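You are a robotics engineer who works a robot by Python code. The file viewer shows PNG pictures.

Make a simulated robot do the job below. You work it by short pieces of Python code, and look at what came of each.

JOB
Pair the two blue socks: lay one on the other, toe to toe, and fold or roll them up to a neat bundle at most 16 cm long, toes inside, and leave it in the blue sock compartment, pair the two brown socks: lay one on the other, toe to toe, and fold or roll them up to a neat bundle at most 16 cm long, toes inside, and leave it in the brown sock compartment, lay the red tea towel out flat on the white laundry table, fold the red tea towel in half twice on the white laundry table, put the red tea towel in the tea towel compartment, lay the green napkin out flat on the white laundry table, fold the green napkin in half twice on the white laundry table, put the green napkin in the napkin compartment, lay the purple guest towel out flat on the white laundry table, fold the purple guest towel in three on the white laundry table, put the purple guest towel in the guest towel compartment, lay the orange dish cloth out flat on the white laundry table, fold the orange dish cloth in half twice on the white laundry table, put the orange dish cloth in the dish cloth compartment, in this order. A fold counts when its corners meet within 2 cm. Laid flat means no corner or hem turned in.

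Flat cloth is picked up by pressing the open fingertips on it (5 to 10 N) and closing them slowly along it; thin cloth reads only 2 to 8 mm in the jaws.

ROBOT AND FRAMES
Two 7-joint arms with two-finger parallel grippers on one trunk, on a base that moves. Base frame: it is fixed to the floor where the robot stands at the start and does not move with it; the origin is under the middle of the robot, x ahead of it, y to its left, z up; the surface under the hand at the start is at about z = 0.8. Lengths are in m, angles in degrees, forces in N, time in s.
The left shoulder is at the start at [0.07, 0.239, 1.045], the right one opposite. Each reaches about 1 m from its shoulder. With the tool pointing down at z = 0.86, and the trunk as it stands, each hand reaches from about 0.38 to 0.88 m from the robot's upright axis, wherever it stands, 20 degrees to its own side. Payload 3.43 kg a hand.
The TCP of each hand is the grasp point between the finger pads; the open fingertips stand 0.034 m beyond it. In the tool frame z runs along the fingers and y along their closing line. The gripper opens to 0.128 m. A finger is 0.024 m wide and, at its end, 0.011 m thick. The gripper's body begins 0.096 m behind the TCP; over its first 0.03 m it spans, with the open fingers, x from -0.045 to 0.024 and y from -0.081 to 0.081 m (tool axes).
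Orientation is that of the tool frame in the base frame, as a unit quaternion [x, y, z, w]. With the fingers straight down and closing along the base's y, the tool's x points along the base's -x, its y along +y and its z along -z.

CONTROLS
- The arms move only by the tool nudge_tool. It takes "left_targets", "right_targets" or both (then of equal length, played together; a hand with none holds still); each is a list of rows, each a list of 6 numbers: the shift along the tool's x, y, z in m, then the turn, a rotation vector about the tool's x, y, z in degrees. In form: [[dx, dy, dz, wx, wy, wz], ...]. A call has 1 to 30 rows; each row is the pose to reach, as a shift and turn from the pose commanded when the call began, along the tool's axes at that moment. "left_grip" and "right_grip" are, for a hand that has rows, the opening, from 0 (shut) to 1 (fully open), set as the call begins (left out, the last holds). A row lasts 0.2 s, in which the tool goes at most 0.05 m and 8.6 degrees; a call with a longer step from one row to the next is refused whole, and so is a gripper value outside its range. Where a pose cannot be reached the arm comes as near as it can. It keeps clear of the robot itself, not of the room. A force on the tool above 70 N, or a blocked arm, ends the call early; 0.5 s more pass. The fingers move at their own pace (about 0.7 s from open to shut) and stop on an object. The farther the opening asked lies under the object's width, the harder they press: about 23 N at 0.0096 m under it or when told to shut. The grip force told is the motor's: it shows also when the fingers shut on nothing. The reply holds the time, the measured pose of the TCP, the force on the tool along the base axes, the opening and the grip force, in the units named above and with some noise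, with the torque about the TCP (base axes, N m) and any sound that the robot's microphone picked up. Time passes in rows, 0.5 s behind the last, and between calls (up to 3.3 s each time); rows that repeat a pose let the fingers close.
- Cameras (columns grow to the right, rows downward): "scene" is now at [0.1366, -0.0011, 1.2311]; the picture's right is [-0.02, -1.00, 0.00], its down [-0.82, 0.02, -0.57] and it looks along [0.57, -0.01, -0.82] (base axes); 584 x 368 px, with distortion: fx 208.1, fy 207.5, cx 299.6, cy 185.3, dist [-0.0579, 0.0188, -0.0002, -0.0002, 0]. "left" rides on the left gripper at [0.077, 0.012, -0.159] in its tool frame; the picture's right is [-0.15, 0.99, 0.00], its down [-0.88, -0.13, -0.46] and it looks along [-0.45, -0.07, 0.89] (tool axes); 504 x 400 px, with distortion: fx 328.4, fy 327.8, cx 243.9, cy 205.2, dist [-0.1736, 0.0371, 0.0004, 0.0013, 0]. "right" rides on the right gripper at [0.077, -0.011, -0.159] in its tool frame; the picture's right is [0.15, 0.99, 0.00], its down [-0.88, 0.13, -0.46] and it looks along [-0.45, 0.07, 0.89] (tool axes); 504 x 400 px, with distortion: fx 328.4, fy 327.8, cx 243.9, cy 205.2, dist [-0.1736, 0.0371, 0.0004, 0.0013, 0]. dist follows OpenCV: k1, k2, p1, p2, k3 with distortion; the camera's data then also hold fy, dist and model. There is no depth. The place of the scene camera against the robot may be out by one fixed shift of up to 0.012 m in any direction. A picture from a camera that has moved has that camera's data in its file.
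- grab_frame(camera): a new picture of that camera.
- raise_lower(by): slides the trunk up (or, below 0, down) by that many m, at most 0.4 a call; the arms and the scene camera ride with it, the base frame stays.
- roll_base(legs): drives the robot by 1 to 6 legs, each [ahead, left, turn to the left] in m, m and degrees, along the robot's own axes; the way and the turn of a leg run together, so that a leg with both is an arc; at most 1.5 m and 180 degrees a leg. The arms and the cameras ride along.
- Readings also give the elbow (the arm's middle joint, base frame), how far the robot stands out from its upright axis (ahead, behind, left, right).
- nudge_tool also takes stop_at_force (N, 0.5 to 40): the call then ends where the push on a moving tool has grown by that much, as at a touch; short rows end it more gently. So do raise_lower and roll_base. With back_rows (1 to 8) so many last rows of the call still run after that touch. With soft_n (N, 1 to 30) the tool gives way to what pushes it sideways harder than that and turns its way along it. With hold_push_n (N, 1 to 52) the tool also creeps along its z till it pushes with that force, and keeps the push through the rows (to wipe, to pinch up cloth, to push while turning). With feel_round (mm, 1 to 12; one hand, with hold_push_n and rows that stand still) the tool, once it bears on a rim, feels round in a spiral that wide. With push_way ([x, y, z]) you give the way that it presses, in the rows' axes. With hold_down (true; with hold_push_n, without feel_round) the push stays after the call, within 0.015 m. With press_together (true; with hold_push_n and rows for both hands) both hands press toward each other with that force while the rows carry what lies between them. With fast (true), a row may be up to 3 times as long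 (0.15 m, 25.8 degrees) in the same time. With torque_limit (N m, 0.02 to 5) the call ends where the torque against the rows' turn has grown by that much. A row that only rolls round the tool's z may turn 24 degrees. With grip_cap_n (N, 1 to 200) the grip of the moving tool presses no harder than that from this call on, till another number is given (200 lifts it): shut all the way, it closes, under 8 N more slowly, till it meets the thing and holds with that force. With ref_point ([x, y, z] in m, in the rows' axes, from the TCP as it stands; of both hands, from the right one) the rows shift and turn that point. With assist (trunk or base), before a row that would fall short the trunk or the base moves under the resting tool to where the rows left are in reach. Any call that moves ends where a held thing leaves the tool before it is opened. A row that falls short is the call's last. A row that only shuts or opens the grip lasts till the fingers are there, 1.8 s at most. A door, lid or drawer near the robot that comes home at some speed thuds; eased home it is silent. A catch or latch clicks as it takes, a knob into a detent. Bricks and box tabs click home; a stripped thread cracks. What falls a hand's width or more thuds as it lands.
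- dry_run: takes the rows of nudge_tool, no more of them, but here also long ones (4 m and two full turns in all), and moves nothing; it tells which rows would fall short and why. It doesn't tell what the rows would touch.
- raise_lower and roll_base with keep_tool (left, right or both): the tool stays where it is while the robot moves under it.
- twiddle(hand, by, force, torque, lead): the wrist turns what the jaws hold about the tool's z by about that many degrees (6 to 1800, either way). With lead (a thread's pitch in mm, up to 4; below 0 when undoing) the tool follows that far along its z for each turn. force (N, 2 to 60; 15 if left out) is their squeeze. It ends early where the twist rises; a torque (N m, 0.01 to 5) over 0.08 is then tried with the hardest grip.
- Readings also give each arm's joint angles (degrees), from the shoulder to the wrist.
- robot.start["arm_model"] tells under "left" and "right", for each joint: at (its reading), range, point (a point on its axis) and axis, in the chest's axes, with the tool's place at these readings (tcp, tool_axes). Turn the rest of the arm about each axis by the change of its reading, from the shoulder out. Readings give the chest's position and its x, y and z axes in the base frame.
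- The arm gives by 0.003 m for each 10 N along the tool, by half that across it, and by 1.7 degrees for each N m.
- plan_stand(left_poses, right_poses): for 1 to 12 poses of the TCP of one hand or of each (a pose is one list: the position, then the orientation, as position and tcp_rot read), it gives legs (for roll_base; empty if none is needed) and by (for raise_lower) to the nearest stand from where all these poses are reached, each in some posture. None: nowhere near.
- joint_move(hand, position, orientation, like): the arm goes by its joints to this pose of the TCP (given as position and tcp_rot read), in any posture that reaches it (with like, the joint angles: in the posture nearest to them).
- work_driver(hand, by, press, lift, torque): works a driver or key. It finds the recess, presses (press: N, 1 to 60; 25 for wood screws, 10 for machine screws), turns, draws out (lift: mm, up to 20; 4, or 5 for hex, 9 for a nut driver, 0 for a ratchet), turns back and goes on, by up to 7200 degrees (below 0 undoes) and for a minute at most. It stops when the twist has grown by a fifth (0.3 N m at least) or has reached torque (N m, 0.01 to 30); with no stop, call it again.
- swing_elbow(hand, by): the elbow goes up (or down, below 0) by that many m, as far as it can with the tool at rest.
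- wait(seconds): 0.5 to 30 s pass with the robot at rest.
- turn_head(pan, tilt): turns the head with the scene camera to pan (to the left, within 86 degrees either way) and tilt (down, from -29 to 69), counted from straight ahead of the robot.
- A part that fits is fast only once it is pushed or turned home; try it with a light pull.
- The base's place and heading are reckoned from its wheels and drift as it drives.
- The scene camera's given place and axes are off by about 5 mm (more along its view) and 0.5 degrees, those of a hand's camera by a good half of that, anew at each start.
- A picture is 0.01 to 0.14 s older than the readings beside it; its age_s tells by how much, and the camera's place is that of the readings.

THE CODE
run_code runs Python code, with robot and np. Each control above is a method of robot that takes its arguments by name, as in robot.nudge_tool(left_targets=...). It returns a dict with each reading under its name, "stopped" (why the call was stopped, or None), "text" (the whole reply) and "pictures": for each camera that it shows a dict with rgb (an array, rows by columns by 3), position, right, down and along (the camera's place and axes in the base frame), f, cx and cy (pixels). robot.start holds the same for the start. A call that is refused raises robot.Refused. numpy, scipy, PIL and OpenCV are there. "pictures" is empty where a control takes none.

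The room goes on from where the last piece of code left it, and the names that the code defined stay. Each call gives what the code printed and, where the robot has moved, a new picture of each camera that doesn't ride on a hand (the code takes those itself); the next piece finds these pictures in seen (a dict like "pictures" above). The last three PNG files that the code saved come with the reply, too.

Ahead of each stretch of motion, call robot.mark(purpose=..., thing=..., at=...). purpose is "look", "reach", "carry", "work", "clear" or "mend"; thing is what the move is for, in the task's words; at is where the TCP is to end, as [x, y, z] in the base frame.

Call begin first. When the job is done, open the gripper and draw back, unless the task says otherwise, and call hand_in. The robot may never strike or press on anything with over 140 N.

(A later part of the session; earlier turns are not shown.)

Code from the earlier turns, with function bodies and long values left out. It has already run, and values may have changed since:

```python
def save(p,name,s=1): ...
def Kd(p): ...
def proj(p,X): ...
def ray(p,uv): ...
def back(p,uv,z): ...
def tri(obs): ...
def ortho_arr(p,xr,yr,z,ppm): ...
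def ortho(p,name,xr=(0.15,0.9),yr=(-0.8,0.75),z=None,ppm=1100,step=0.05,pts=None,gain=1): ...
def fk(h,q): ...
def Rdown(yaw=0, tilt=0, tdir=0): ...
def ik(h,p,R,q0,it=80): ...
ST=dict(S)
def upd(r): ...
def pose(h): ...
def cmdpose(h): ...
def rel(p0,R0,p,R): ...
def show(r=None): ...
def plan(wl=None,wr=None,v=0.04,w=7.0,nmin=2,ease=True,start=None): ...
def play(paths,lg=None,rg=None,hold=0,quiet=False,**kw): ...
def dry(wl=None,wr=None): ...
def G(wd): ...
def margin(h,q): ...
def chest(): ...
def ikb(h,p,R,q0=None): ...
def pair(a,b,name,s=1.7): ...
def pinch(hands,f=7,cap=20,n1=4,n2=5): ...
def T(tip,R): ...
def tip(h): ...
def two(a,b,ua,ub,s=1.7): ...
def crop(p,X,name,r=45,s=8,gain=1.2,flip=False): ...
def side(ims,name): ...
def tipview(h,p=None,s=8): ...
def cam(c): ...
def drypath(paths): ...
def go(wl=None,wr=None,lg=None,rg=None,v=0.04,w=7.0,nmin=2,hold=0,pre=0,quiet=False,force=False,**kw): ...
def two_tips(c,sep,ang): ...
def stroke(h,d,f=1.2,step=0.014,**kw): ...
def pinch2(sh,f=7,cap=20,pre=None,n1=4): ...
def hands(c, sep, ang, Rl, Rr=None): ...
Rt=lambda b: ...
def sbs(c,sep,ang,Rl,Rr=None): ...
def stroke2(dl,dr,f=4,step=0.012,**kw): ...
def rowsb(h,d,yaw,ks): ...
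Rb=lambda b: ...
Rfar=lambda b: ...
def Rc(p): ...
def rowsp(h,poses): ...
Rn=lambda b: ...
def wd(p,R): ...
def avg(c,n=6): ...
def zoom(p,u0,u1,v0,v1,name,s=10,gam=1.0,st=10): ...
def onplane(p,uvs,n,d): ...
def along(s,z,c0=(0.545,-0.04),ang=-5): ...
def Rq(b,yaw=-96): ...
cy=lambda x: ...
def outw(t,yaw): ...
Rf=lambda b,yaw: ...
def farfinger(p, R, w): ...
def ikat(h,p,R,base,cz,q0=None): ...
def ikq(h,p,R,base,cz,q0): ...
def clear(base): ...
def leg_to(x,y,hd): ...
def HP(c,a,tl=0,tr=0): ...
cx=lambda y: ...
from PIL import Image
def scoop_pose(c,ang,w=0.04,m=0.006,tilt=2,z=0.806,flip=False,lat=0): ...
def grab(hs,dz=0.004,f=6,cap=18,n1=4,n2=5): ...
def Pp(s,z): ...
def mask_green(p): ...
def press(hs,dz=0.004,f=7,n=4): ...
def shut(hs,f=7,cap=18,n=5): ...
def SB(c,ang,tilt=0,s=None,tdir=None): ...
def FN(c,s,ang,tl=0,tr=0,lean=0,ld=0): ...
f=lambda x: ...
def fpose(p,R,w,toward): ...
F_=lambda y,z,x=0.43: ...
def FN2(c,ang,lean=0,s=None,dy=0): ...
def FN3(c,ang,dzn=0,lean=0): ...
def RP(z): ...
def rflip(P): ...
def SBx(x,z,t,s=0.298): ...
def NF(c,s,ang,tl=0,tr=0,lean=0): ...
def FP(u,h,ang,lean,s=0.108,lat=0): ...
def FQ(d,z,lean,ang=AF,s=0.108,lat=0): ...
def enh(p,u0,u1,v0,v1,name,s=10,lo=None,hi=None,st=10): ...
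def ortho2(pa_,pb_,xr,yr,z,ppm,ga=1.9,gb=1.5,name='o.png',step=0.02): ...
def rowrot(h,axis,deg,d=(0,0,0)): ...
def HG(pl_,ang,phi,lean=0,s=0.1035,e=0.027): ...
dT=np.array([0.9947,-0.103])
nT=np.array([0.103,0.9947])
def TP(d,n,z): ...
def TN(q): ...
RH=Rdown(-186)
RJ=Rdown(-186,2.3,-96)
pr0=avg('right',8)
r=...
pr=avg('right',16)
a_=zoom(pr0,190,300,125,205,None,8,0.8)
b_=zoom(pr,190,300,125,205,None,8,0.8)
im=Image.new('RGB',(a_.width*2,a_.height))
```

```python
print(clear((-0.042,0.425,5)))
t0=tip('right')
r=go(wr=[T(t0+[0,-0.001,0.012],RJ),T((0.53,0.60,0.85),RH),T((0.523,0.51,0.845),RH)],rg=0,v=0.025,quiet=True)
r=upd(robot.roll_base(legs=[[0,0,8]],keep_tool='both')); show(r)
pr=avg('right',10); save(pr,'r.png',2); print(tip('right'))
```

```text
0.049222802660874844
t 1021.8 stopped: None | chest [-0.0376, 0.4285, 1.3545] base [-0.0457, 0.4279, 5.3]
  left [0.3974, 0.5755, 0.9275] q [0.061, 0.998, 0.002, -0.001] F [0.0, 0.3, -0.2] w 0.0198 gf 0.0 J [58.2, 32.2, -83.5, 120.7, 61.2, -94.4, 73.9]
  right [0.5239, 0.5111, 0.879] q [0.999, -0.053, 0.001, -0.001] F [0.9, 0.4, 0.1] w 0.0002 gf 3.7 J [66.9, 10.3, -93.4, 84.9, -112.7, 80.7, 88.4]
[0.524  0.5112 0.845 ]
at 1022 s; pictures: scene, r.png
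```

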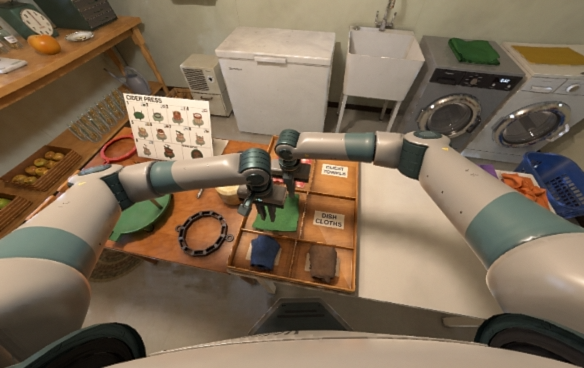

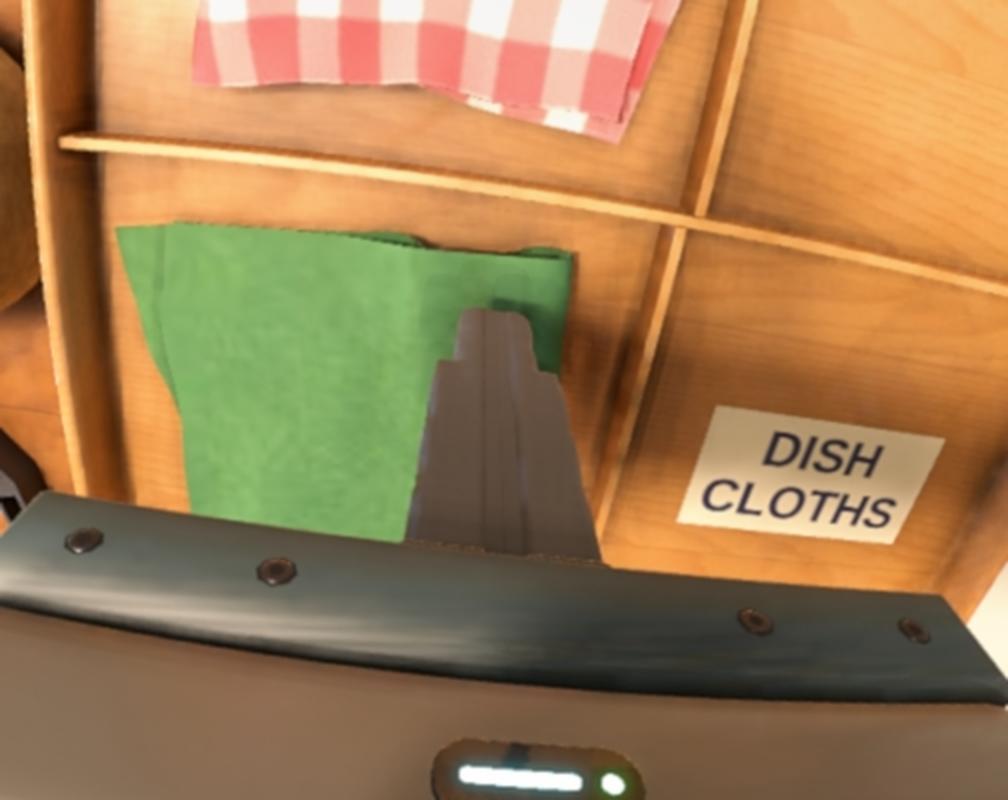

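```python
print('crease',back(pr,[(286.5,126.5),(281,185)],0.815).round(4).tolist(),'divider foot',back(pr,[(331,115),(315,180)],0.807).round(4).tolist(),'hump',back(pr,[(212,123),(260,126)],0.808).round(4).tolist())
print('corners',back(pr,[(58,113.5),(83,112),(87,110.5)],0.809).round(4).tolist())
r=go(wr=[T((0.521,0.503,0.8155),RH)],v=0.012,quiet=True)
r=press(['right'],dz=0.004,f=3.5,n=3)
pr0=avg('right',6)
r=stroke('right',-nT*0.02,f=3.5,step=0.005)
pr=avg('right',12); pair(pr0,pr,'h.png'); enh(pr,20,110,115,190,'z.png',12,st=5)
```

```text
crease [[0.5447, 0.4826, 0.815], [0.4998, 0.4824, 0.815]] divider foot [[0.5532, 0.45, 0.807], [0.5018, 0.4551, 0.807]] hump [[0.5433, 0.5352, 0.808], [0.5425, 0.5007, 0.808]]
corners [[0.5493, 0.6516, 0.809], [0.5502, 0.631, 0.809], [0.5513, 0.6276, 0.809]]
right [0.5188 0.5051 0.8439] F [ 0.6 -0.1  2.8] mean [0.35 0.27 0.77] tq [ 0.03 -0.01  0.  ] centre of pressure -0.0037 0.0119 zaxis [ 0.0021  0.0019 -1.    ]
t 1026.2 stopped: None | chest [-0.0381, 0.4287, 1.3545] base [-0.0457, 0.4279, 5.3]
  left [0.3983, 0.5756, 0.9284] q [0.061, 0.998, 0.002, 0.0] F [0.1, 0.3, -0.6] w 0.0198 gf 0.0 J [58.2, 32.2, -83.5, 120.7, 61.2, -94.3, 73.9]
  right [0.517, 0.4858, 0.8429] q [0.999, -0.053, 0.001, -0.002] F [0.2, 0.6, 3.2] w 0.0002 gf 4.0 J [64.0, 12.9, -94.8, 85.1, -115.3, 77.6, 87.2]
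  >> right joints allow a turn about the tool's z of: [120.0, -260.0]
at 1026 s; pictures: scene, h.png, z.png
```

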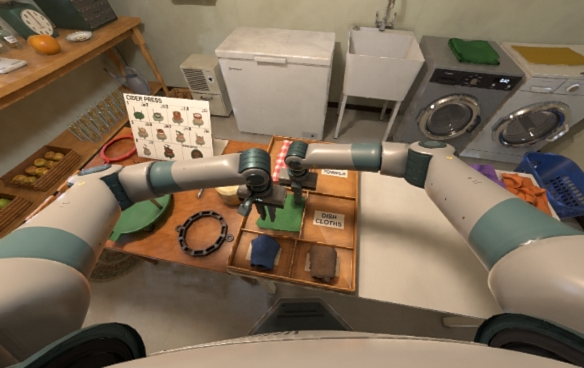

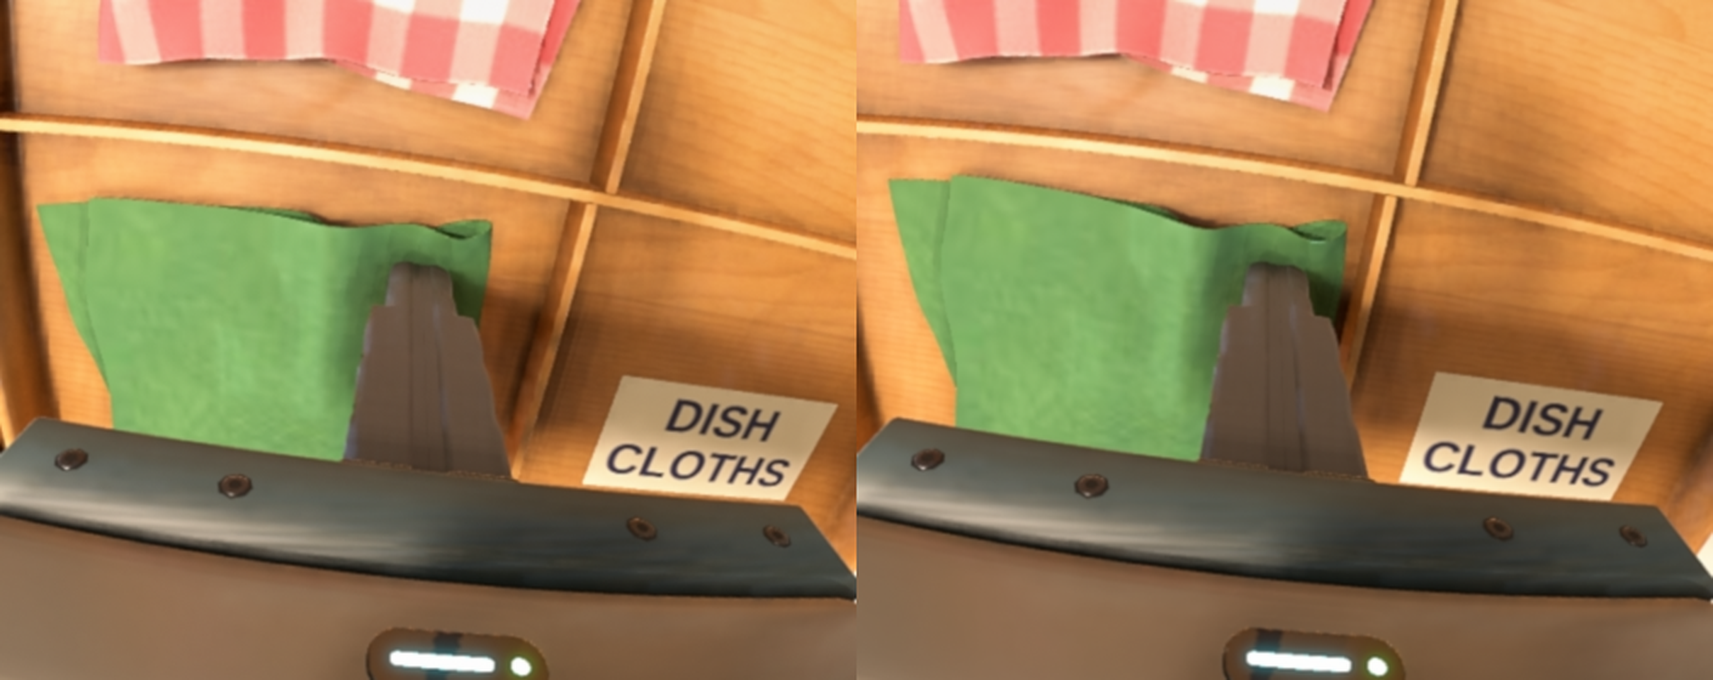

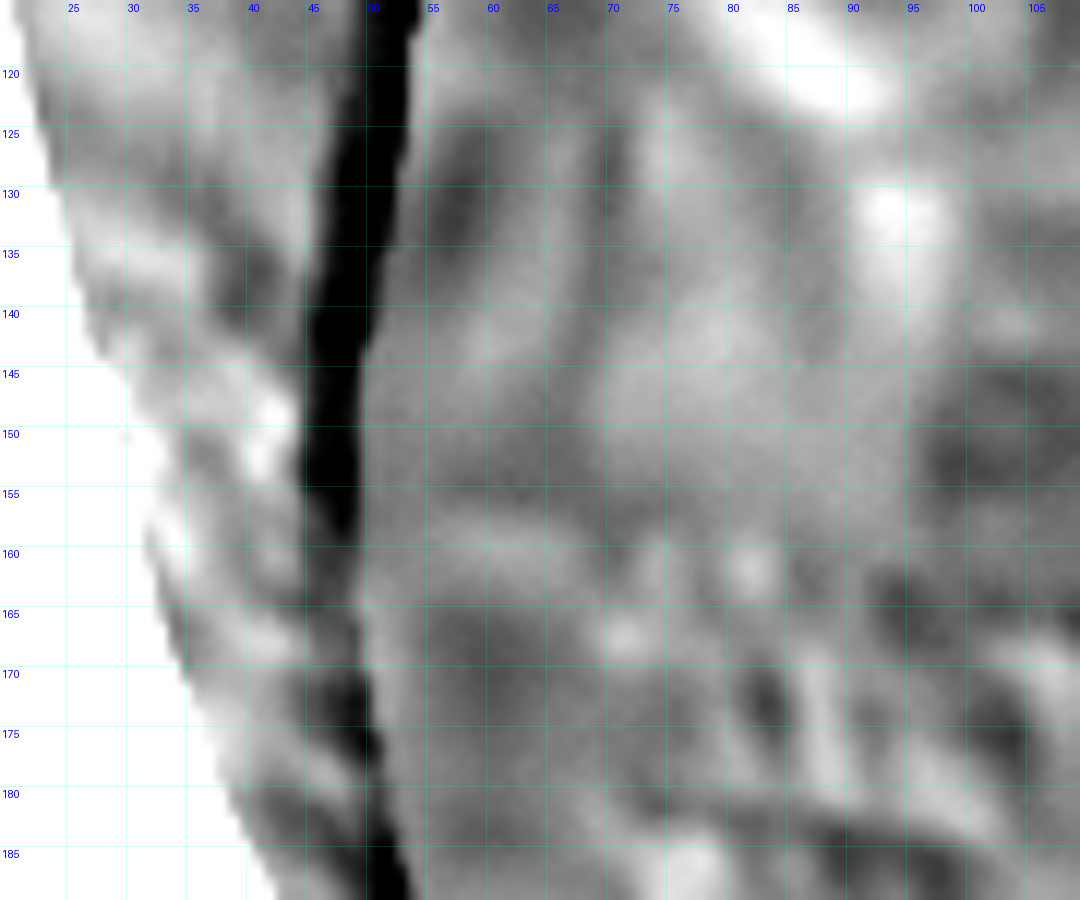

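```python
t0=tip('right')
r=go(wr=[T(t0+[0,0.002,0.02],RH),T((0.525,0.54,0.848),RH),T((0.532,0.60,0.842),RH)],rg=G(0.05),v=0.025,quiet=True)
pr=avg('right',30); save(pr,'r.png',2); zoom(pr,185,335,100,160,'z.png',11,0.9,st=5); enh(pr,185,335,100,160,'z2.png',11,st=5)
```

```text
at 1029 s; pictures: scene, r.png, z.png, z2.png
```

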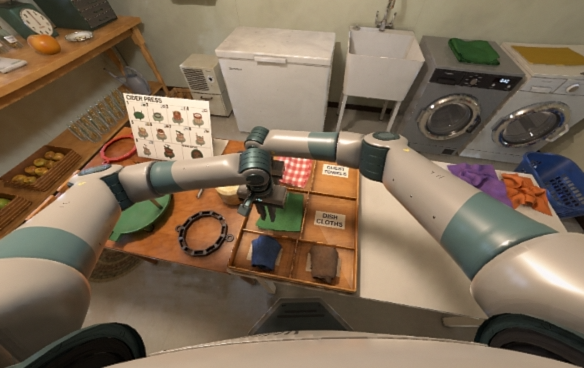

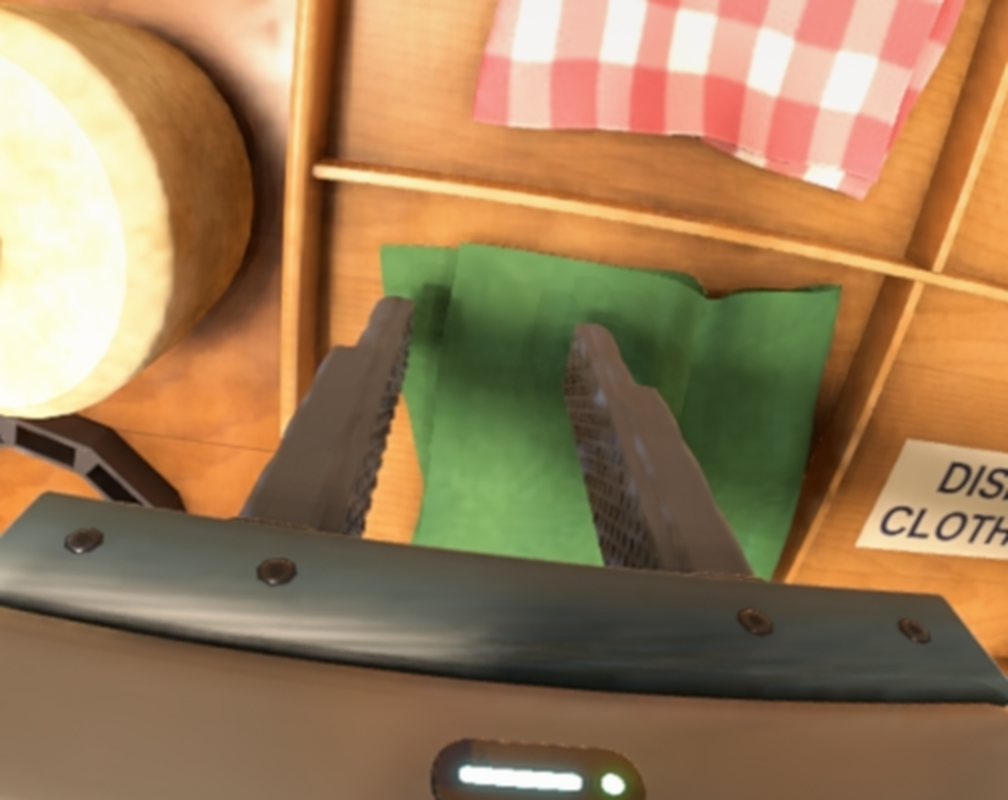

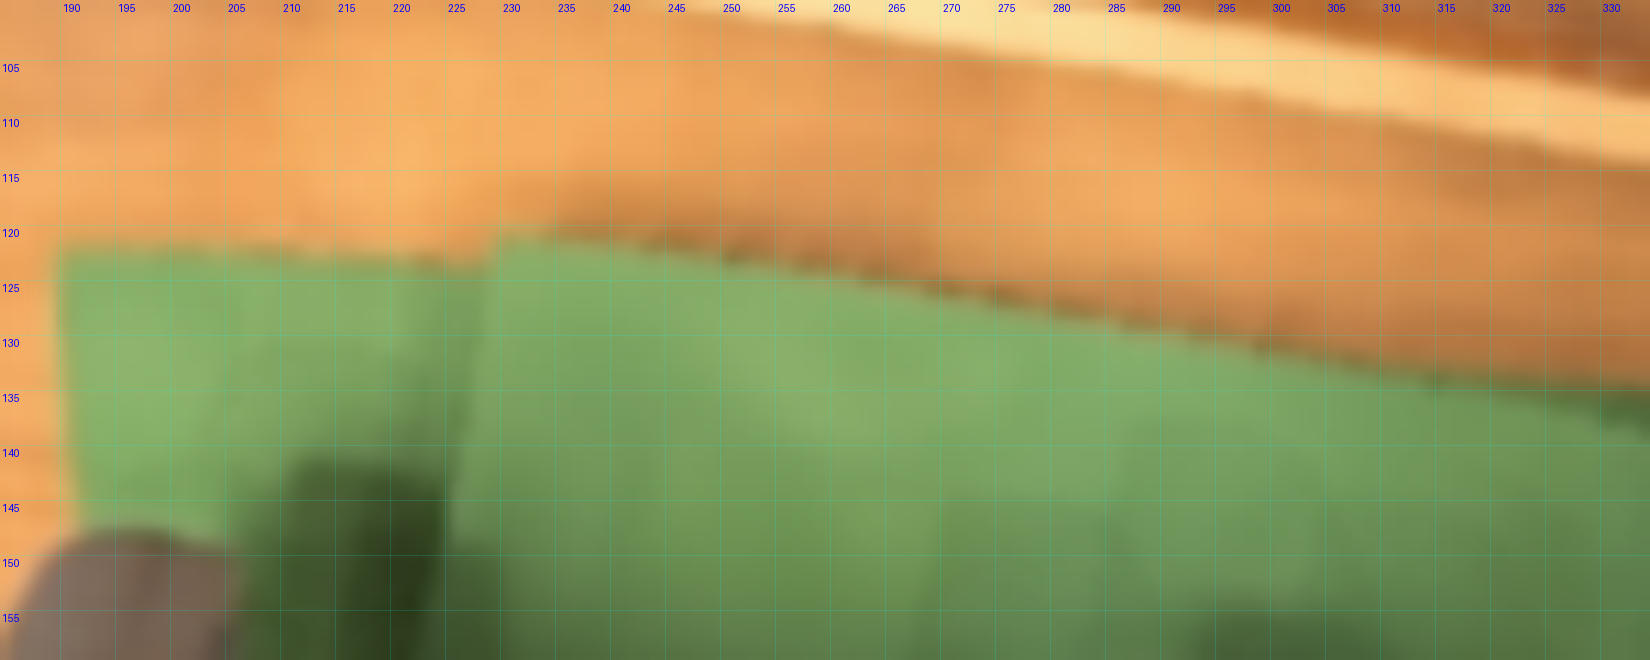

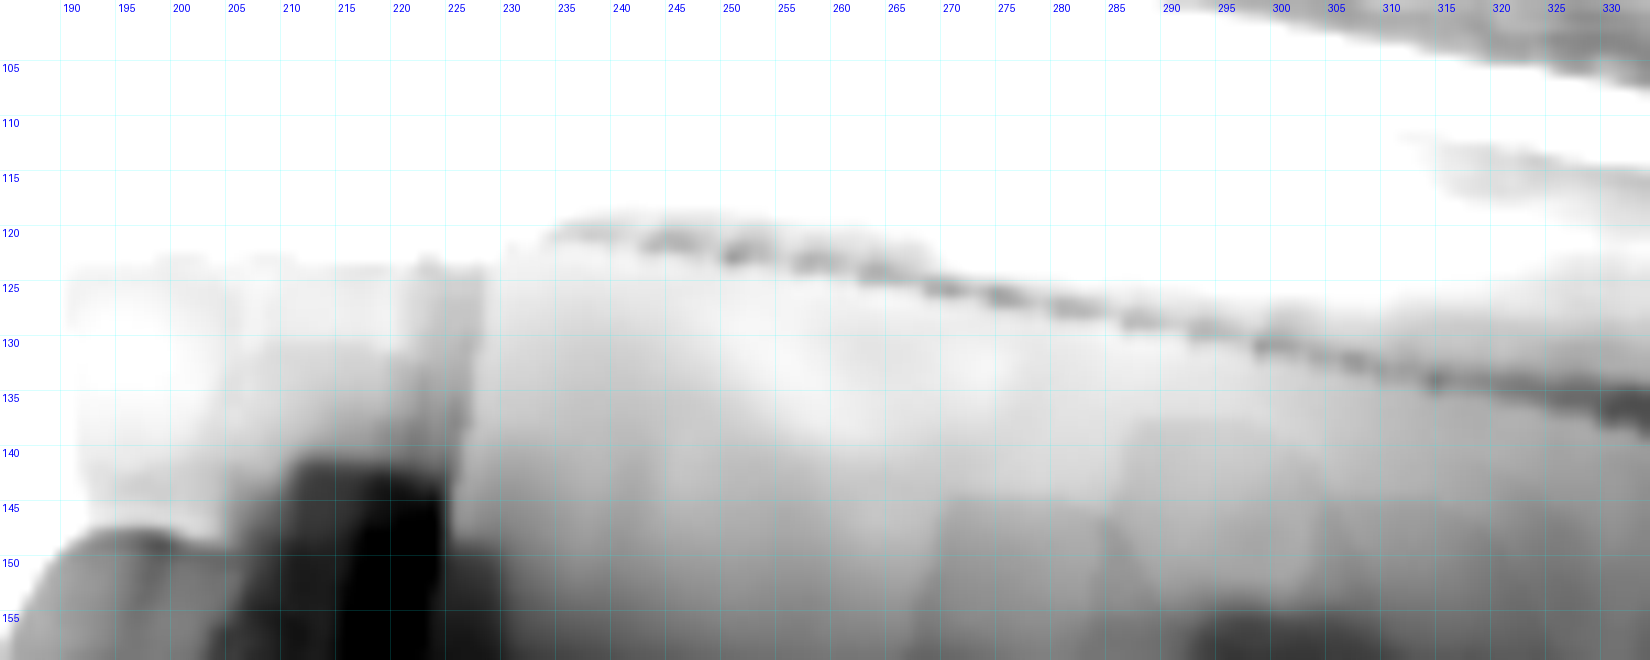

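```python
pr=avg('right',4); pl=avg('left',4); ps=avg('scene',3)
save(pr,'a_r.png',2); save(pl,'a_l.png',2); save(ps,'a_s.png',2)
print(tip('right'),tip('left'))
```

```text
[0.5328 0.5982 0.8412] [0.3983 0.5761 0.8944]
at 1029 s; pictures: a_r.png, a_l.png, a_s.png
```

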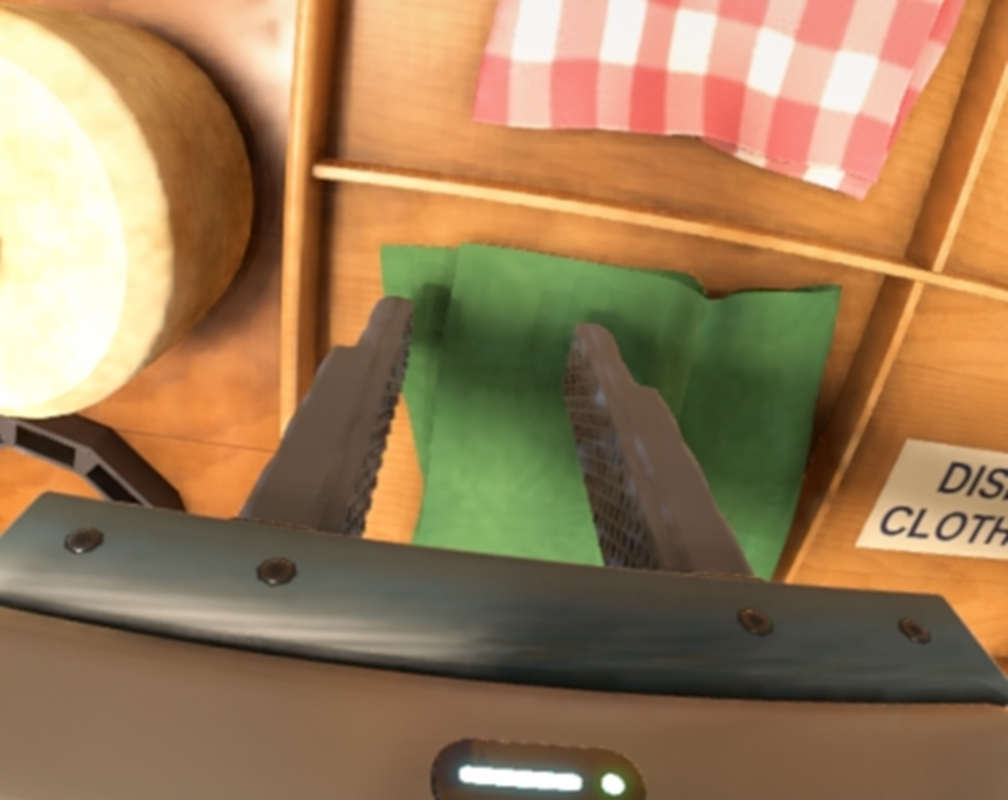

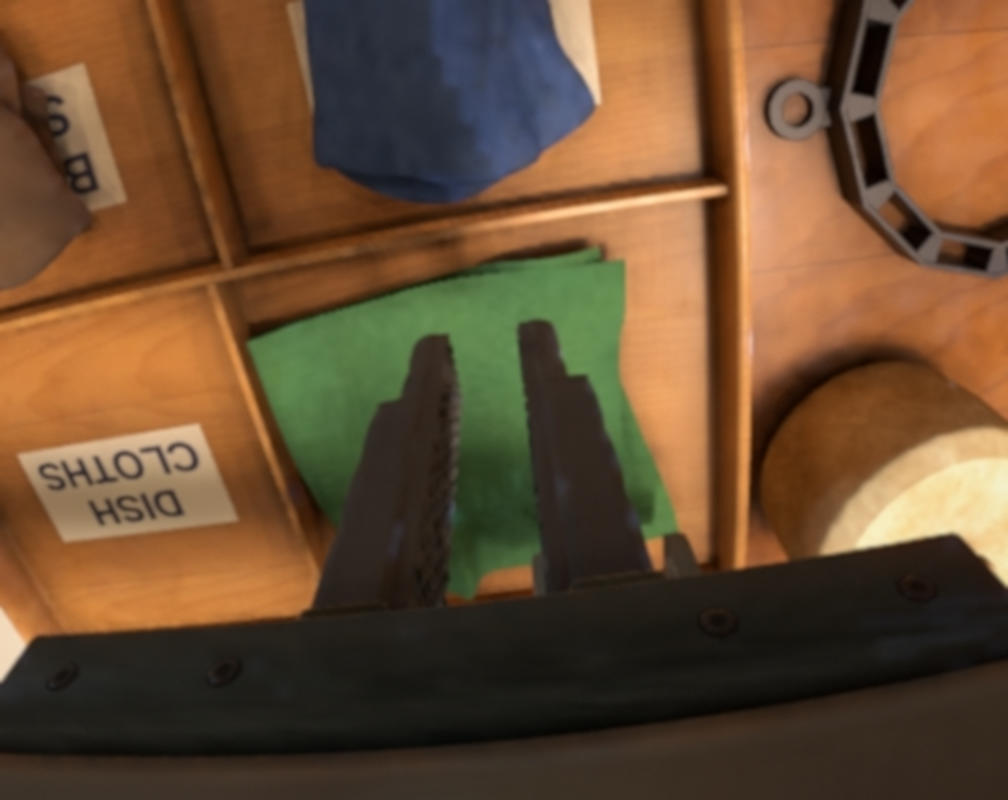

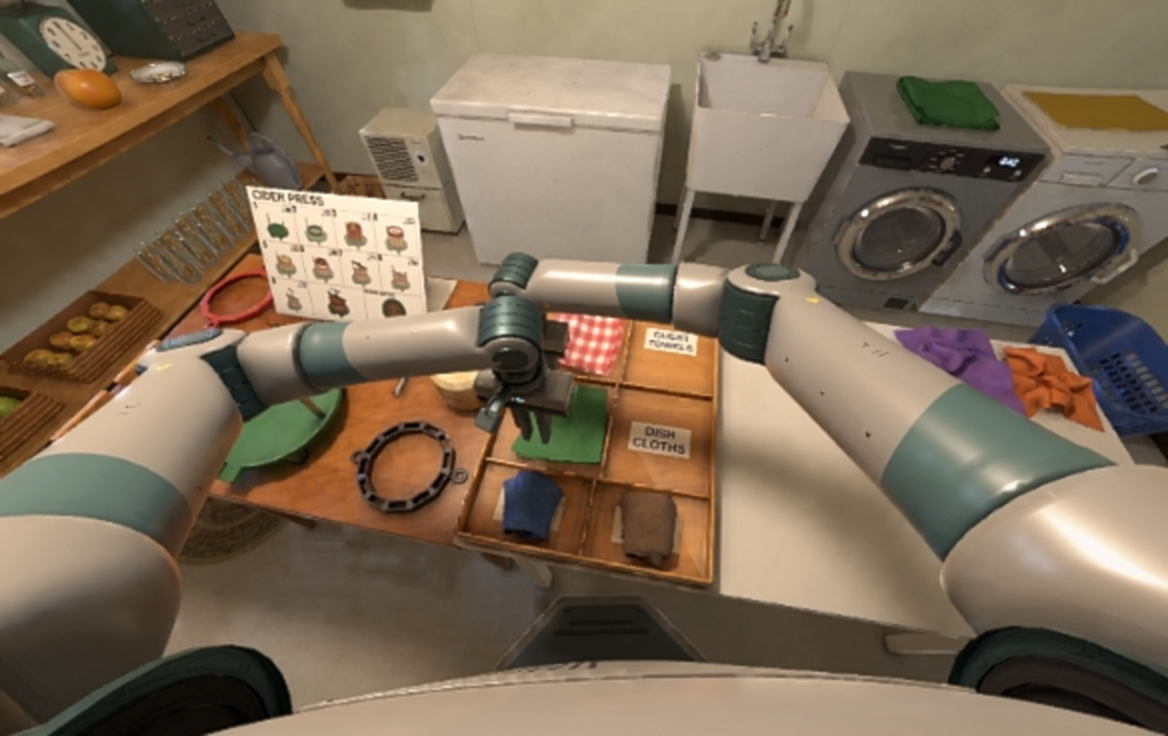

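```python
pr=avg('right',8)
enh(pr,180,430,105,290,'e.png',4)
for uv in [(190,122),(229,120.5),(196,150),(205,200),(212,235),(224,160),(218,200),(207,270),(420,143),(353,146),(345,138)]:
    print(uv,TN(back(pr,[uv],0.808)[0]))
print(TN(tip('right')), pose('right')[1].round(3), ST['right_width'])
```

```text
(190, 122) (np.float64(0.182), np.float64(0.1792), np.float64(0.808))
(229, 120.5) (np.float64(0.1867), np.float64(0.1523), np.float64(0.808))
(196, 150) (np.float64(0.162), np.float64(0.1731), np.float64(0.808))
(205, 200) (np.float64(0.1226), np.float64(0.1628), np.float64(0.808))
(212, 235) (np.float64(0.0913), np.float64(0.1542), np.float64(0.808))
(224, 160) (np.float64(0.1572), np.float64(0.1521), np.float64(0.808))
(218, 200) (np.float64(0.1241), np.float64(0.1528), np.float64(0.808))
(207, 270) (np.float64(0.0542), np.float64(0.155), np.float64(0.808))
(420, 143) (np.float64(0.1935), np.float64(0.0099), np.float64(0.808))
(353, 146) (np.float64(0.1822), np.float64(0.0609), np.float64(0.808))
(345, 138) (np.float64(0.187), np.float64(0.0685), np.float64(0.808))
(np.float64(0.1635), np.float64(0.1378), np.float64(0.8412)) [[ 0.994 -0.106 -0.   ]
 [-0.106 -0.994 -0.002]
 [ 0.     0.002 -1.   ]] 0.0505
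at 1029 s; pictures: e.png
```

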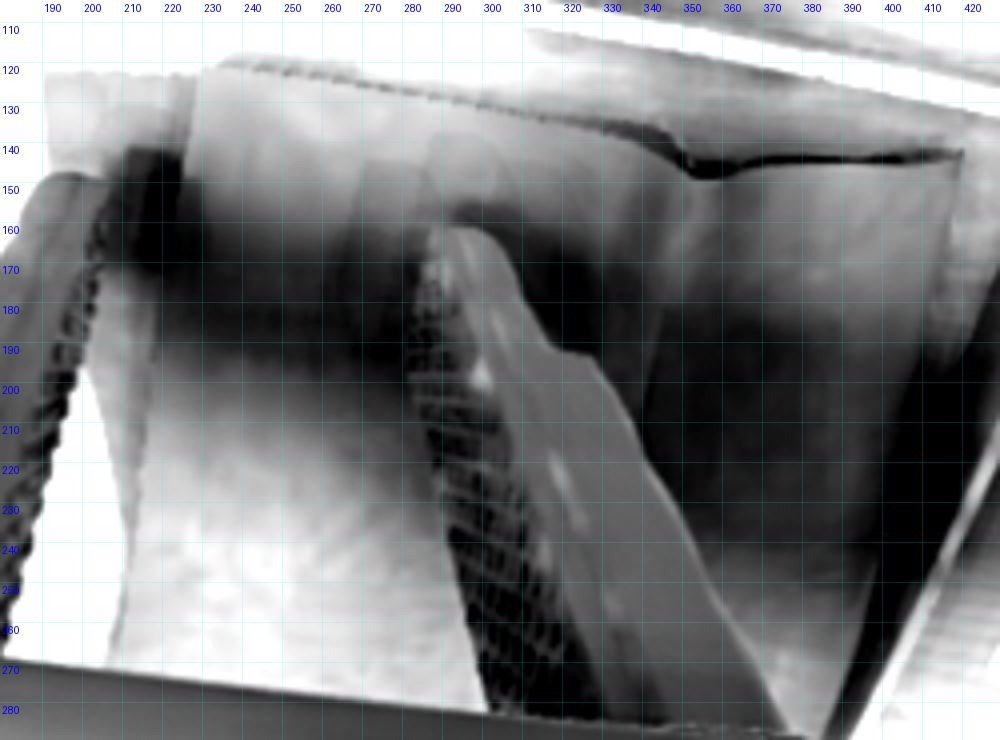

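```python
def RL(lean): return Rdown(-185.9,abs(lean),-95.9 if lean<0 else 84.1)
def cop(h='right'):
    F=np.array(ST[h+'_contact_force']); Tq=np.array(ST[h+'_torque'])
    c=np.array([-(Tq[1]+0.034*F[0])/max(F[2],1),(Tq[0]-0.034*F[1])/max(F[2],1)])
    print('tip',TN(tip(h)),'w',ST[h+'_width'],'F',F,'cop d,n',round(c@dT,4),round(c@nT,4))
robot.mark(purpose='mend',thing='green napkin',at=list(TP(0.170,0.136,0.842)))
go(wr=[T(TP(0.170,0.136,0.812),RL(-2.5))],v=0.02,quiet=True)
r=press(['right'],0.004,10,4); cop()
pr=avg('right',4); enh(pr,170,430,105,290,'e.png',4)
```

```text
right [0.5391 0.5979 0.8423] F [-0.7 -2.4 13. ] mean [ 0.41 -1.53 12.14] tq [0.28 0.06 0.02] centre of pressure -0.0028 0.0278 zaxis [-0.0035 -0.0319 -0.9995]
tip (np.float64(0.1698), np.float64(0.137), np.float64(0.8083)) w 0.0502 F [-0.7 -2.4 13. ] cop d,n -0.0056 0.0274
at 1031 s; pictures: scene, e.png
```

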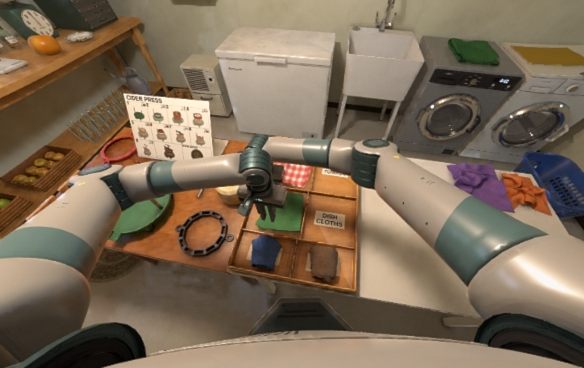

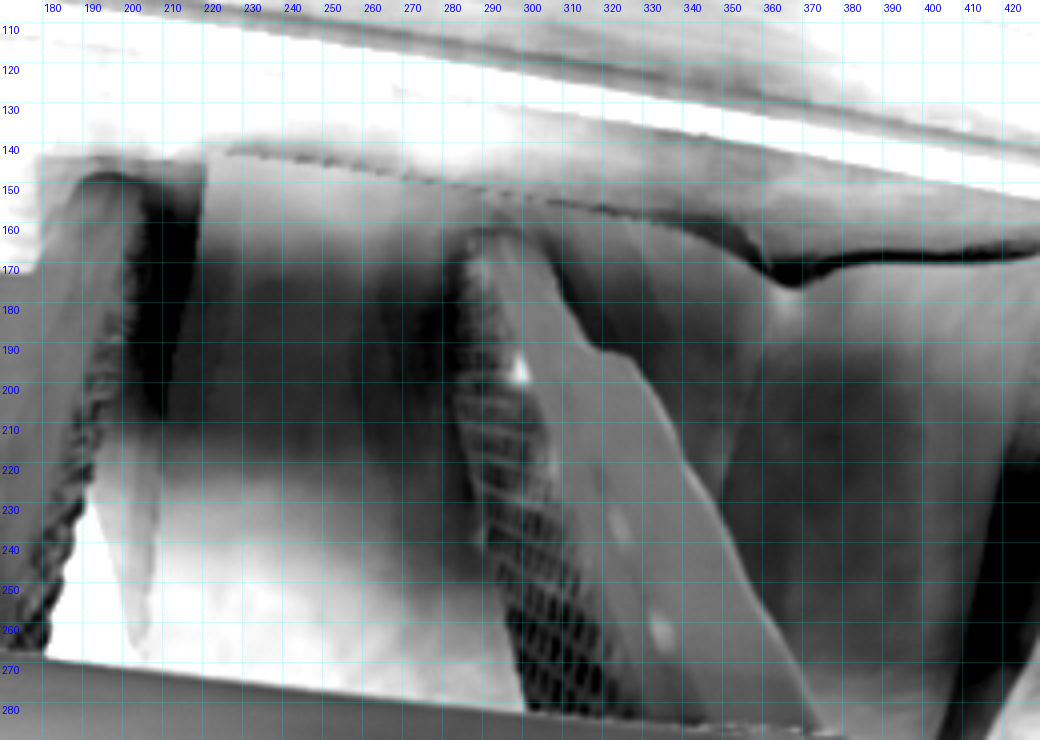

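```python
dT3=np.array([dT[0],dT[1],0.]); nT3=np.array([nT[0],nT[1],0.])
# lean toward +n = rotation about +d
r=upd(robot.nudge_tool(right_targets=[rowrot('right',dT3,0.5)]*3,hold_push_n=10)); cop()
```

```text
tip (np.float64(0.1698), np.float64(0.1373), np.float64(0.8083)) w 0.0502 F [ 0.2 -1.8  9.6] cop d,n -0.0097 0.0159
at 1032 s; pictures: scene
```

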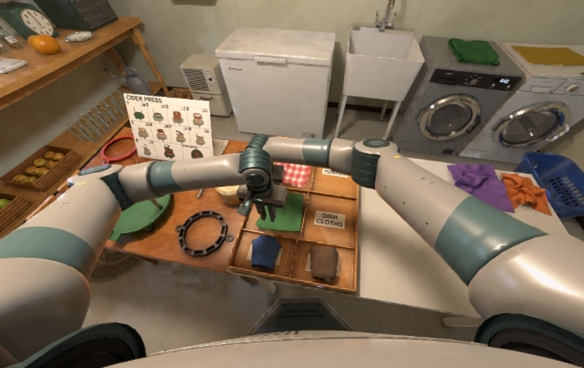

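```python
for w_ in (0.059,0.068):
    r=upd(robot.nudge_tool(right_targets=[rowrot('right',dT3,0.25,-nT3*0.0045)]*2,hold_push_n=10,right_grip=G(w_))); cop()
pr=avg('right',4); enh(pr,150,450,105,290,'e.png',4)
```

```text
tip (np.float64(0.1689), np.float64(0.1336), np.float64(0.8088)) w 0.0588 F [-0.6  2.9  9. ] cop d,n 0.0044 0.0006
tip (np.float64(0.1689), np.float64(0.1298), np.float64(0.8079)) w 0.0677 F [0.5 2.4 9. ] cop d,n 0.0007 -0.0035
at 1033 s; pictures: scene, e.png
```

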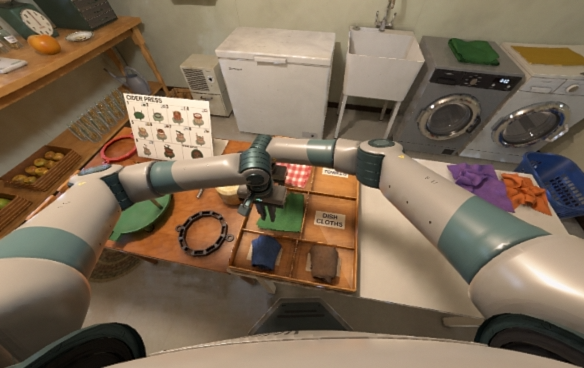

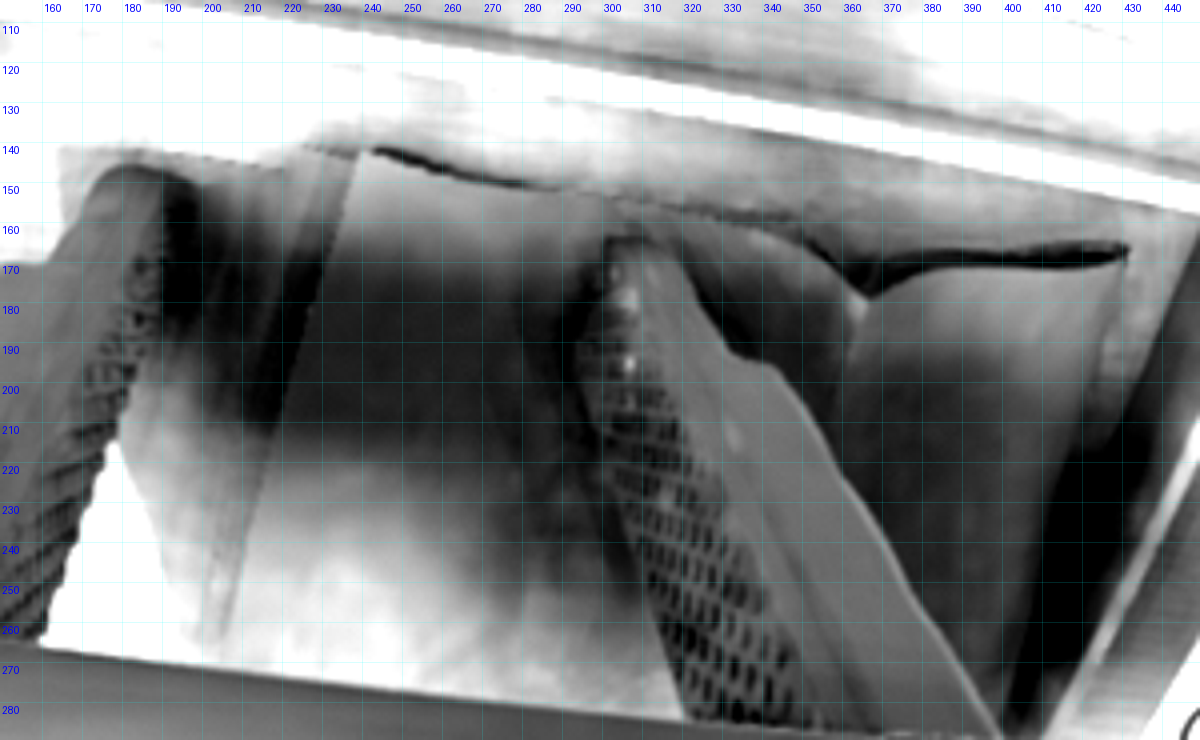

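```python
pr=avg('right',8); pl=avg('left',6)
zoom(pr,150,460,110,280,'z.png',4,0.8)
for uv in [(164,141),(223,140),(240,141),(213,180),(228,180),(432,166),(365,176)]:
    print(uv,TN(back(pr,[uv],0.808)[0]))
zoom(pl,100,400,110,320,'z2.png',4,0.8)
```

```text
(164, 141) (np.float64(0.1827), np.float64(0.1809), np.float64(0.808))
(223, 140) (np.float64(0.1882), np.float64(0.1451), np.float64(0.808))
(240, 141) (np.float64(0.1891), np.float64(0.1348), np.float64(0.808))
(213, 180) (np.float64(0.161), np.float64(0.1481), np.float64(0.808))
(228, 180) (np.float64(0.1623), np.float64(0.1386), np.float64(0.808))
(432, 166) (np.float64(0.1931), np.float64(0.0046), np.float64(0.808))
(365, 176) (np.float64(0.1784), np.float64(0.0501), np.float64(0.808))
at 1033 s; pictures: z.png, z2.png
```

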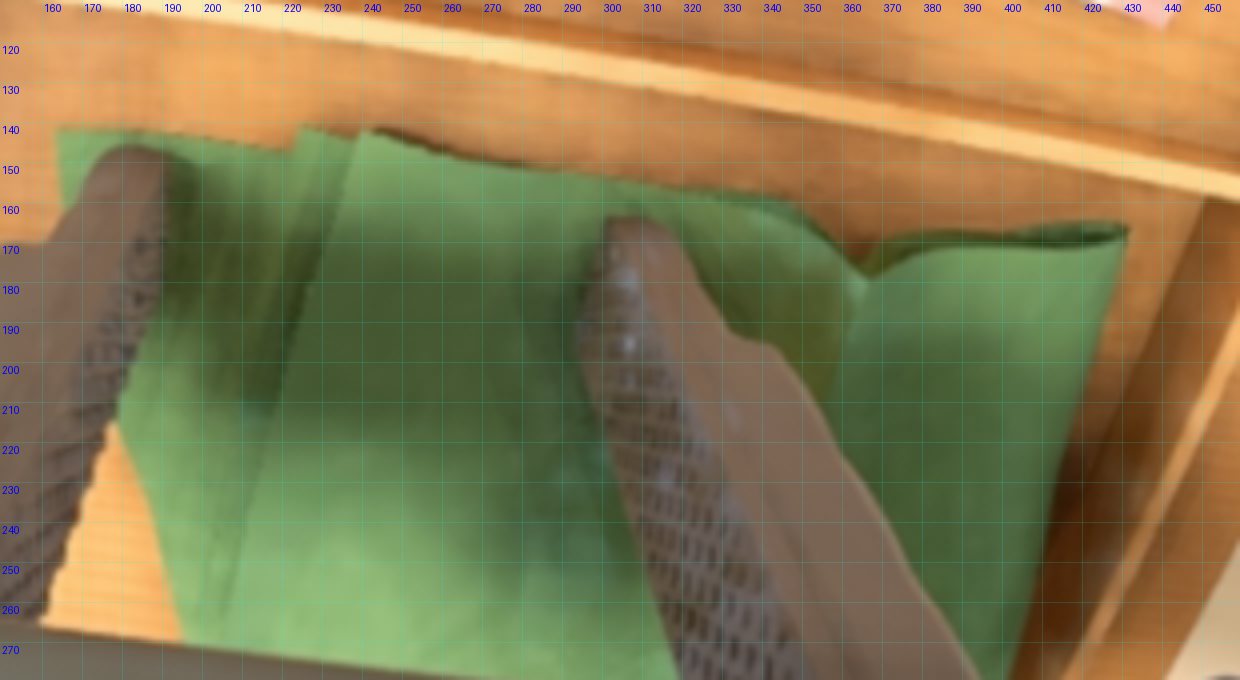

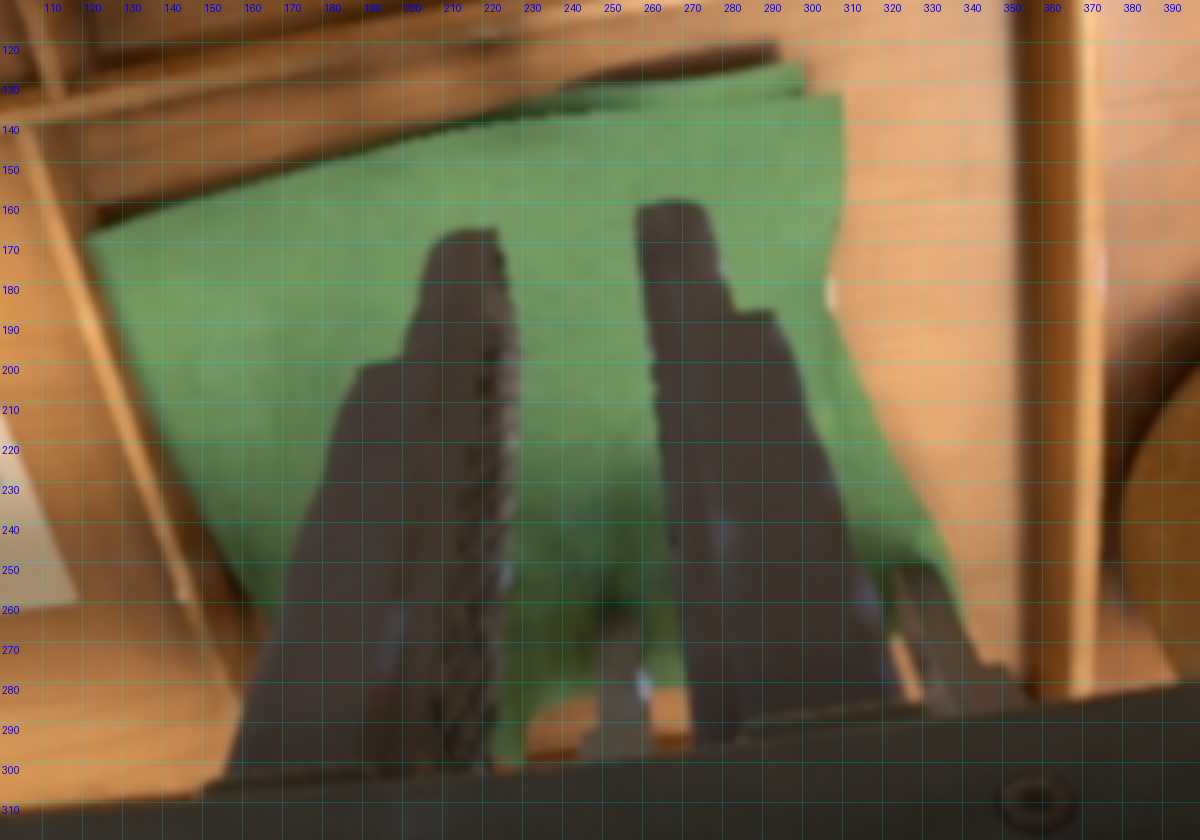

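```python
p=tip('right'); 
go(wr=[T(p+[0,0,0.009],RL(-1.5))],v=0.02,quiet=True)
pr=avg('right',6)
zoom(pr,150,460,110,280,'z.png',4,0.8); cop()
```

```text
tip (np.float64(0.1691), np.float64(0.1276), np.float64(0.8153)) w 0.0677 F [ 0.1  0.4 -0.4] cop d,n -0.0051 0.016
at 1034 s; pictures: scene, z.png
```

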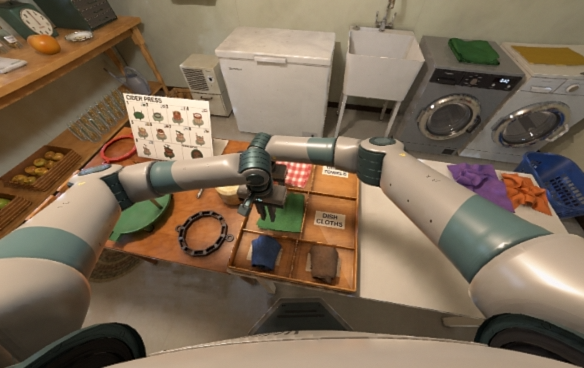

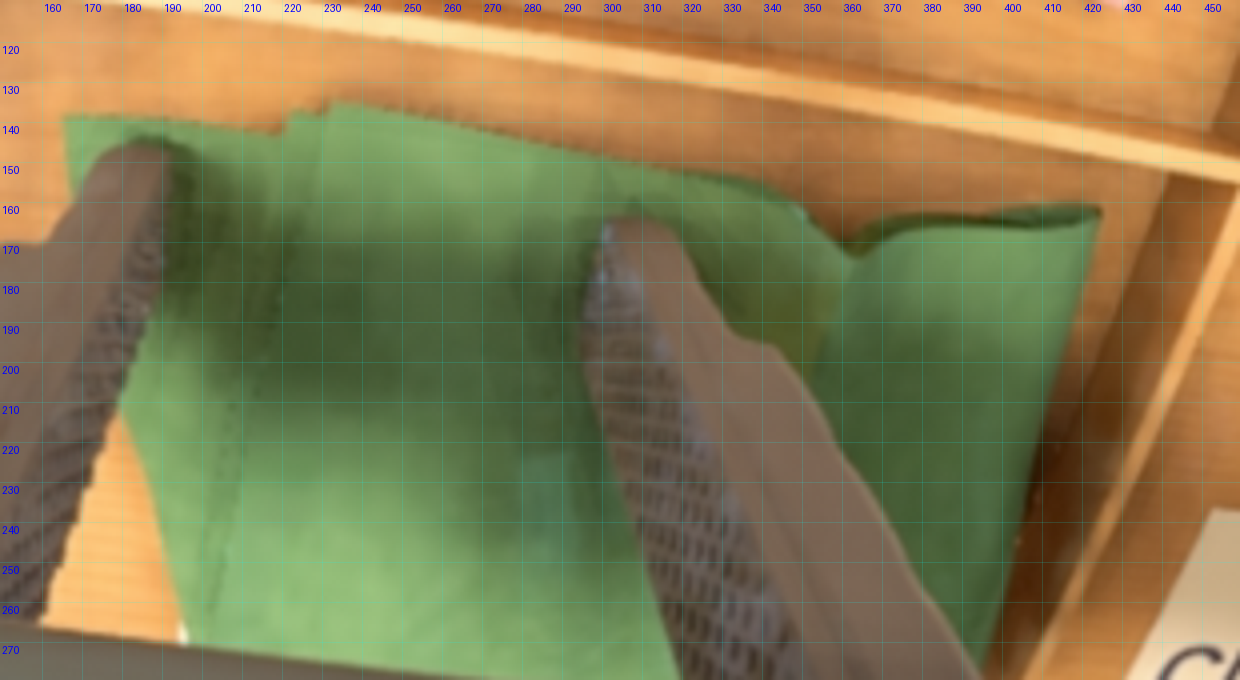

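```python
for uv in [(164,138),(221,137),(232,135),(212,175),(224,175)]:
    print(uv,TN(back(pr,[uv],0.808)[0]))
go(wr=[T(TP(0.172,0.145,0.817),RL(-1.8)),T(TP(0.173,0.1575,0.8125),RL(-1.8))],rg=G(0.021),v=0.015,quiet=True)
r=press(['right'],0.004,9,4); cop()
pr=avg('right',6)
zoom(pr,170,480,110,280,'z.png',4,0.8)
```

```text
(164, 138) (np.float64(0.1822), np.float64(0.1804), np.float64(0.808))
(221, 137) (np.float64(0.1872), np.float64(0.1448), np.float64(0.808))
(232, 135) (np.float64(0.1894), np.float64(0.1382), np.float64(0.808))
(212, 175) (np.float64(0.1609), np.float64(0.1477), np.float64(0.808))
(224, 175) (np.float64(0.1619), np.float64(0.1399), np.float64(0.808))
right [0.5459 0.6182 0.8424] F [ 0.1 -2.3  9.6] mean [-0.17 -1.17 10.75] tq [-0.19  0.08  0.03] centre of pressure -0.0087 -0.0116 zaxis [-0.0141 -0.0393 -0.9991]
tip (np.float64(0.1741), np.float64(0.1576), np.float64(0.8084)) w 0.0277 F [ 0.1 -2.3  9.6] cop d,n -0.0074 -0.0125
at 1037 s; pictures: scene, z.png
```

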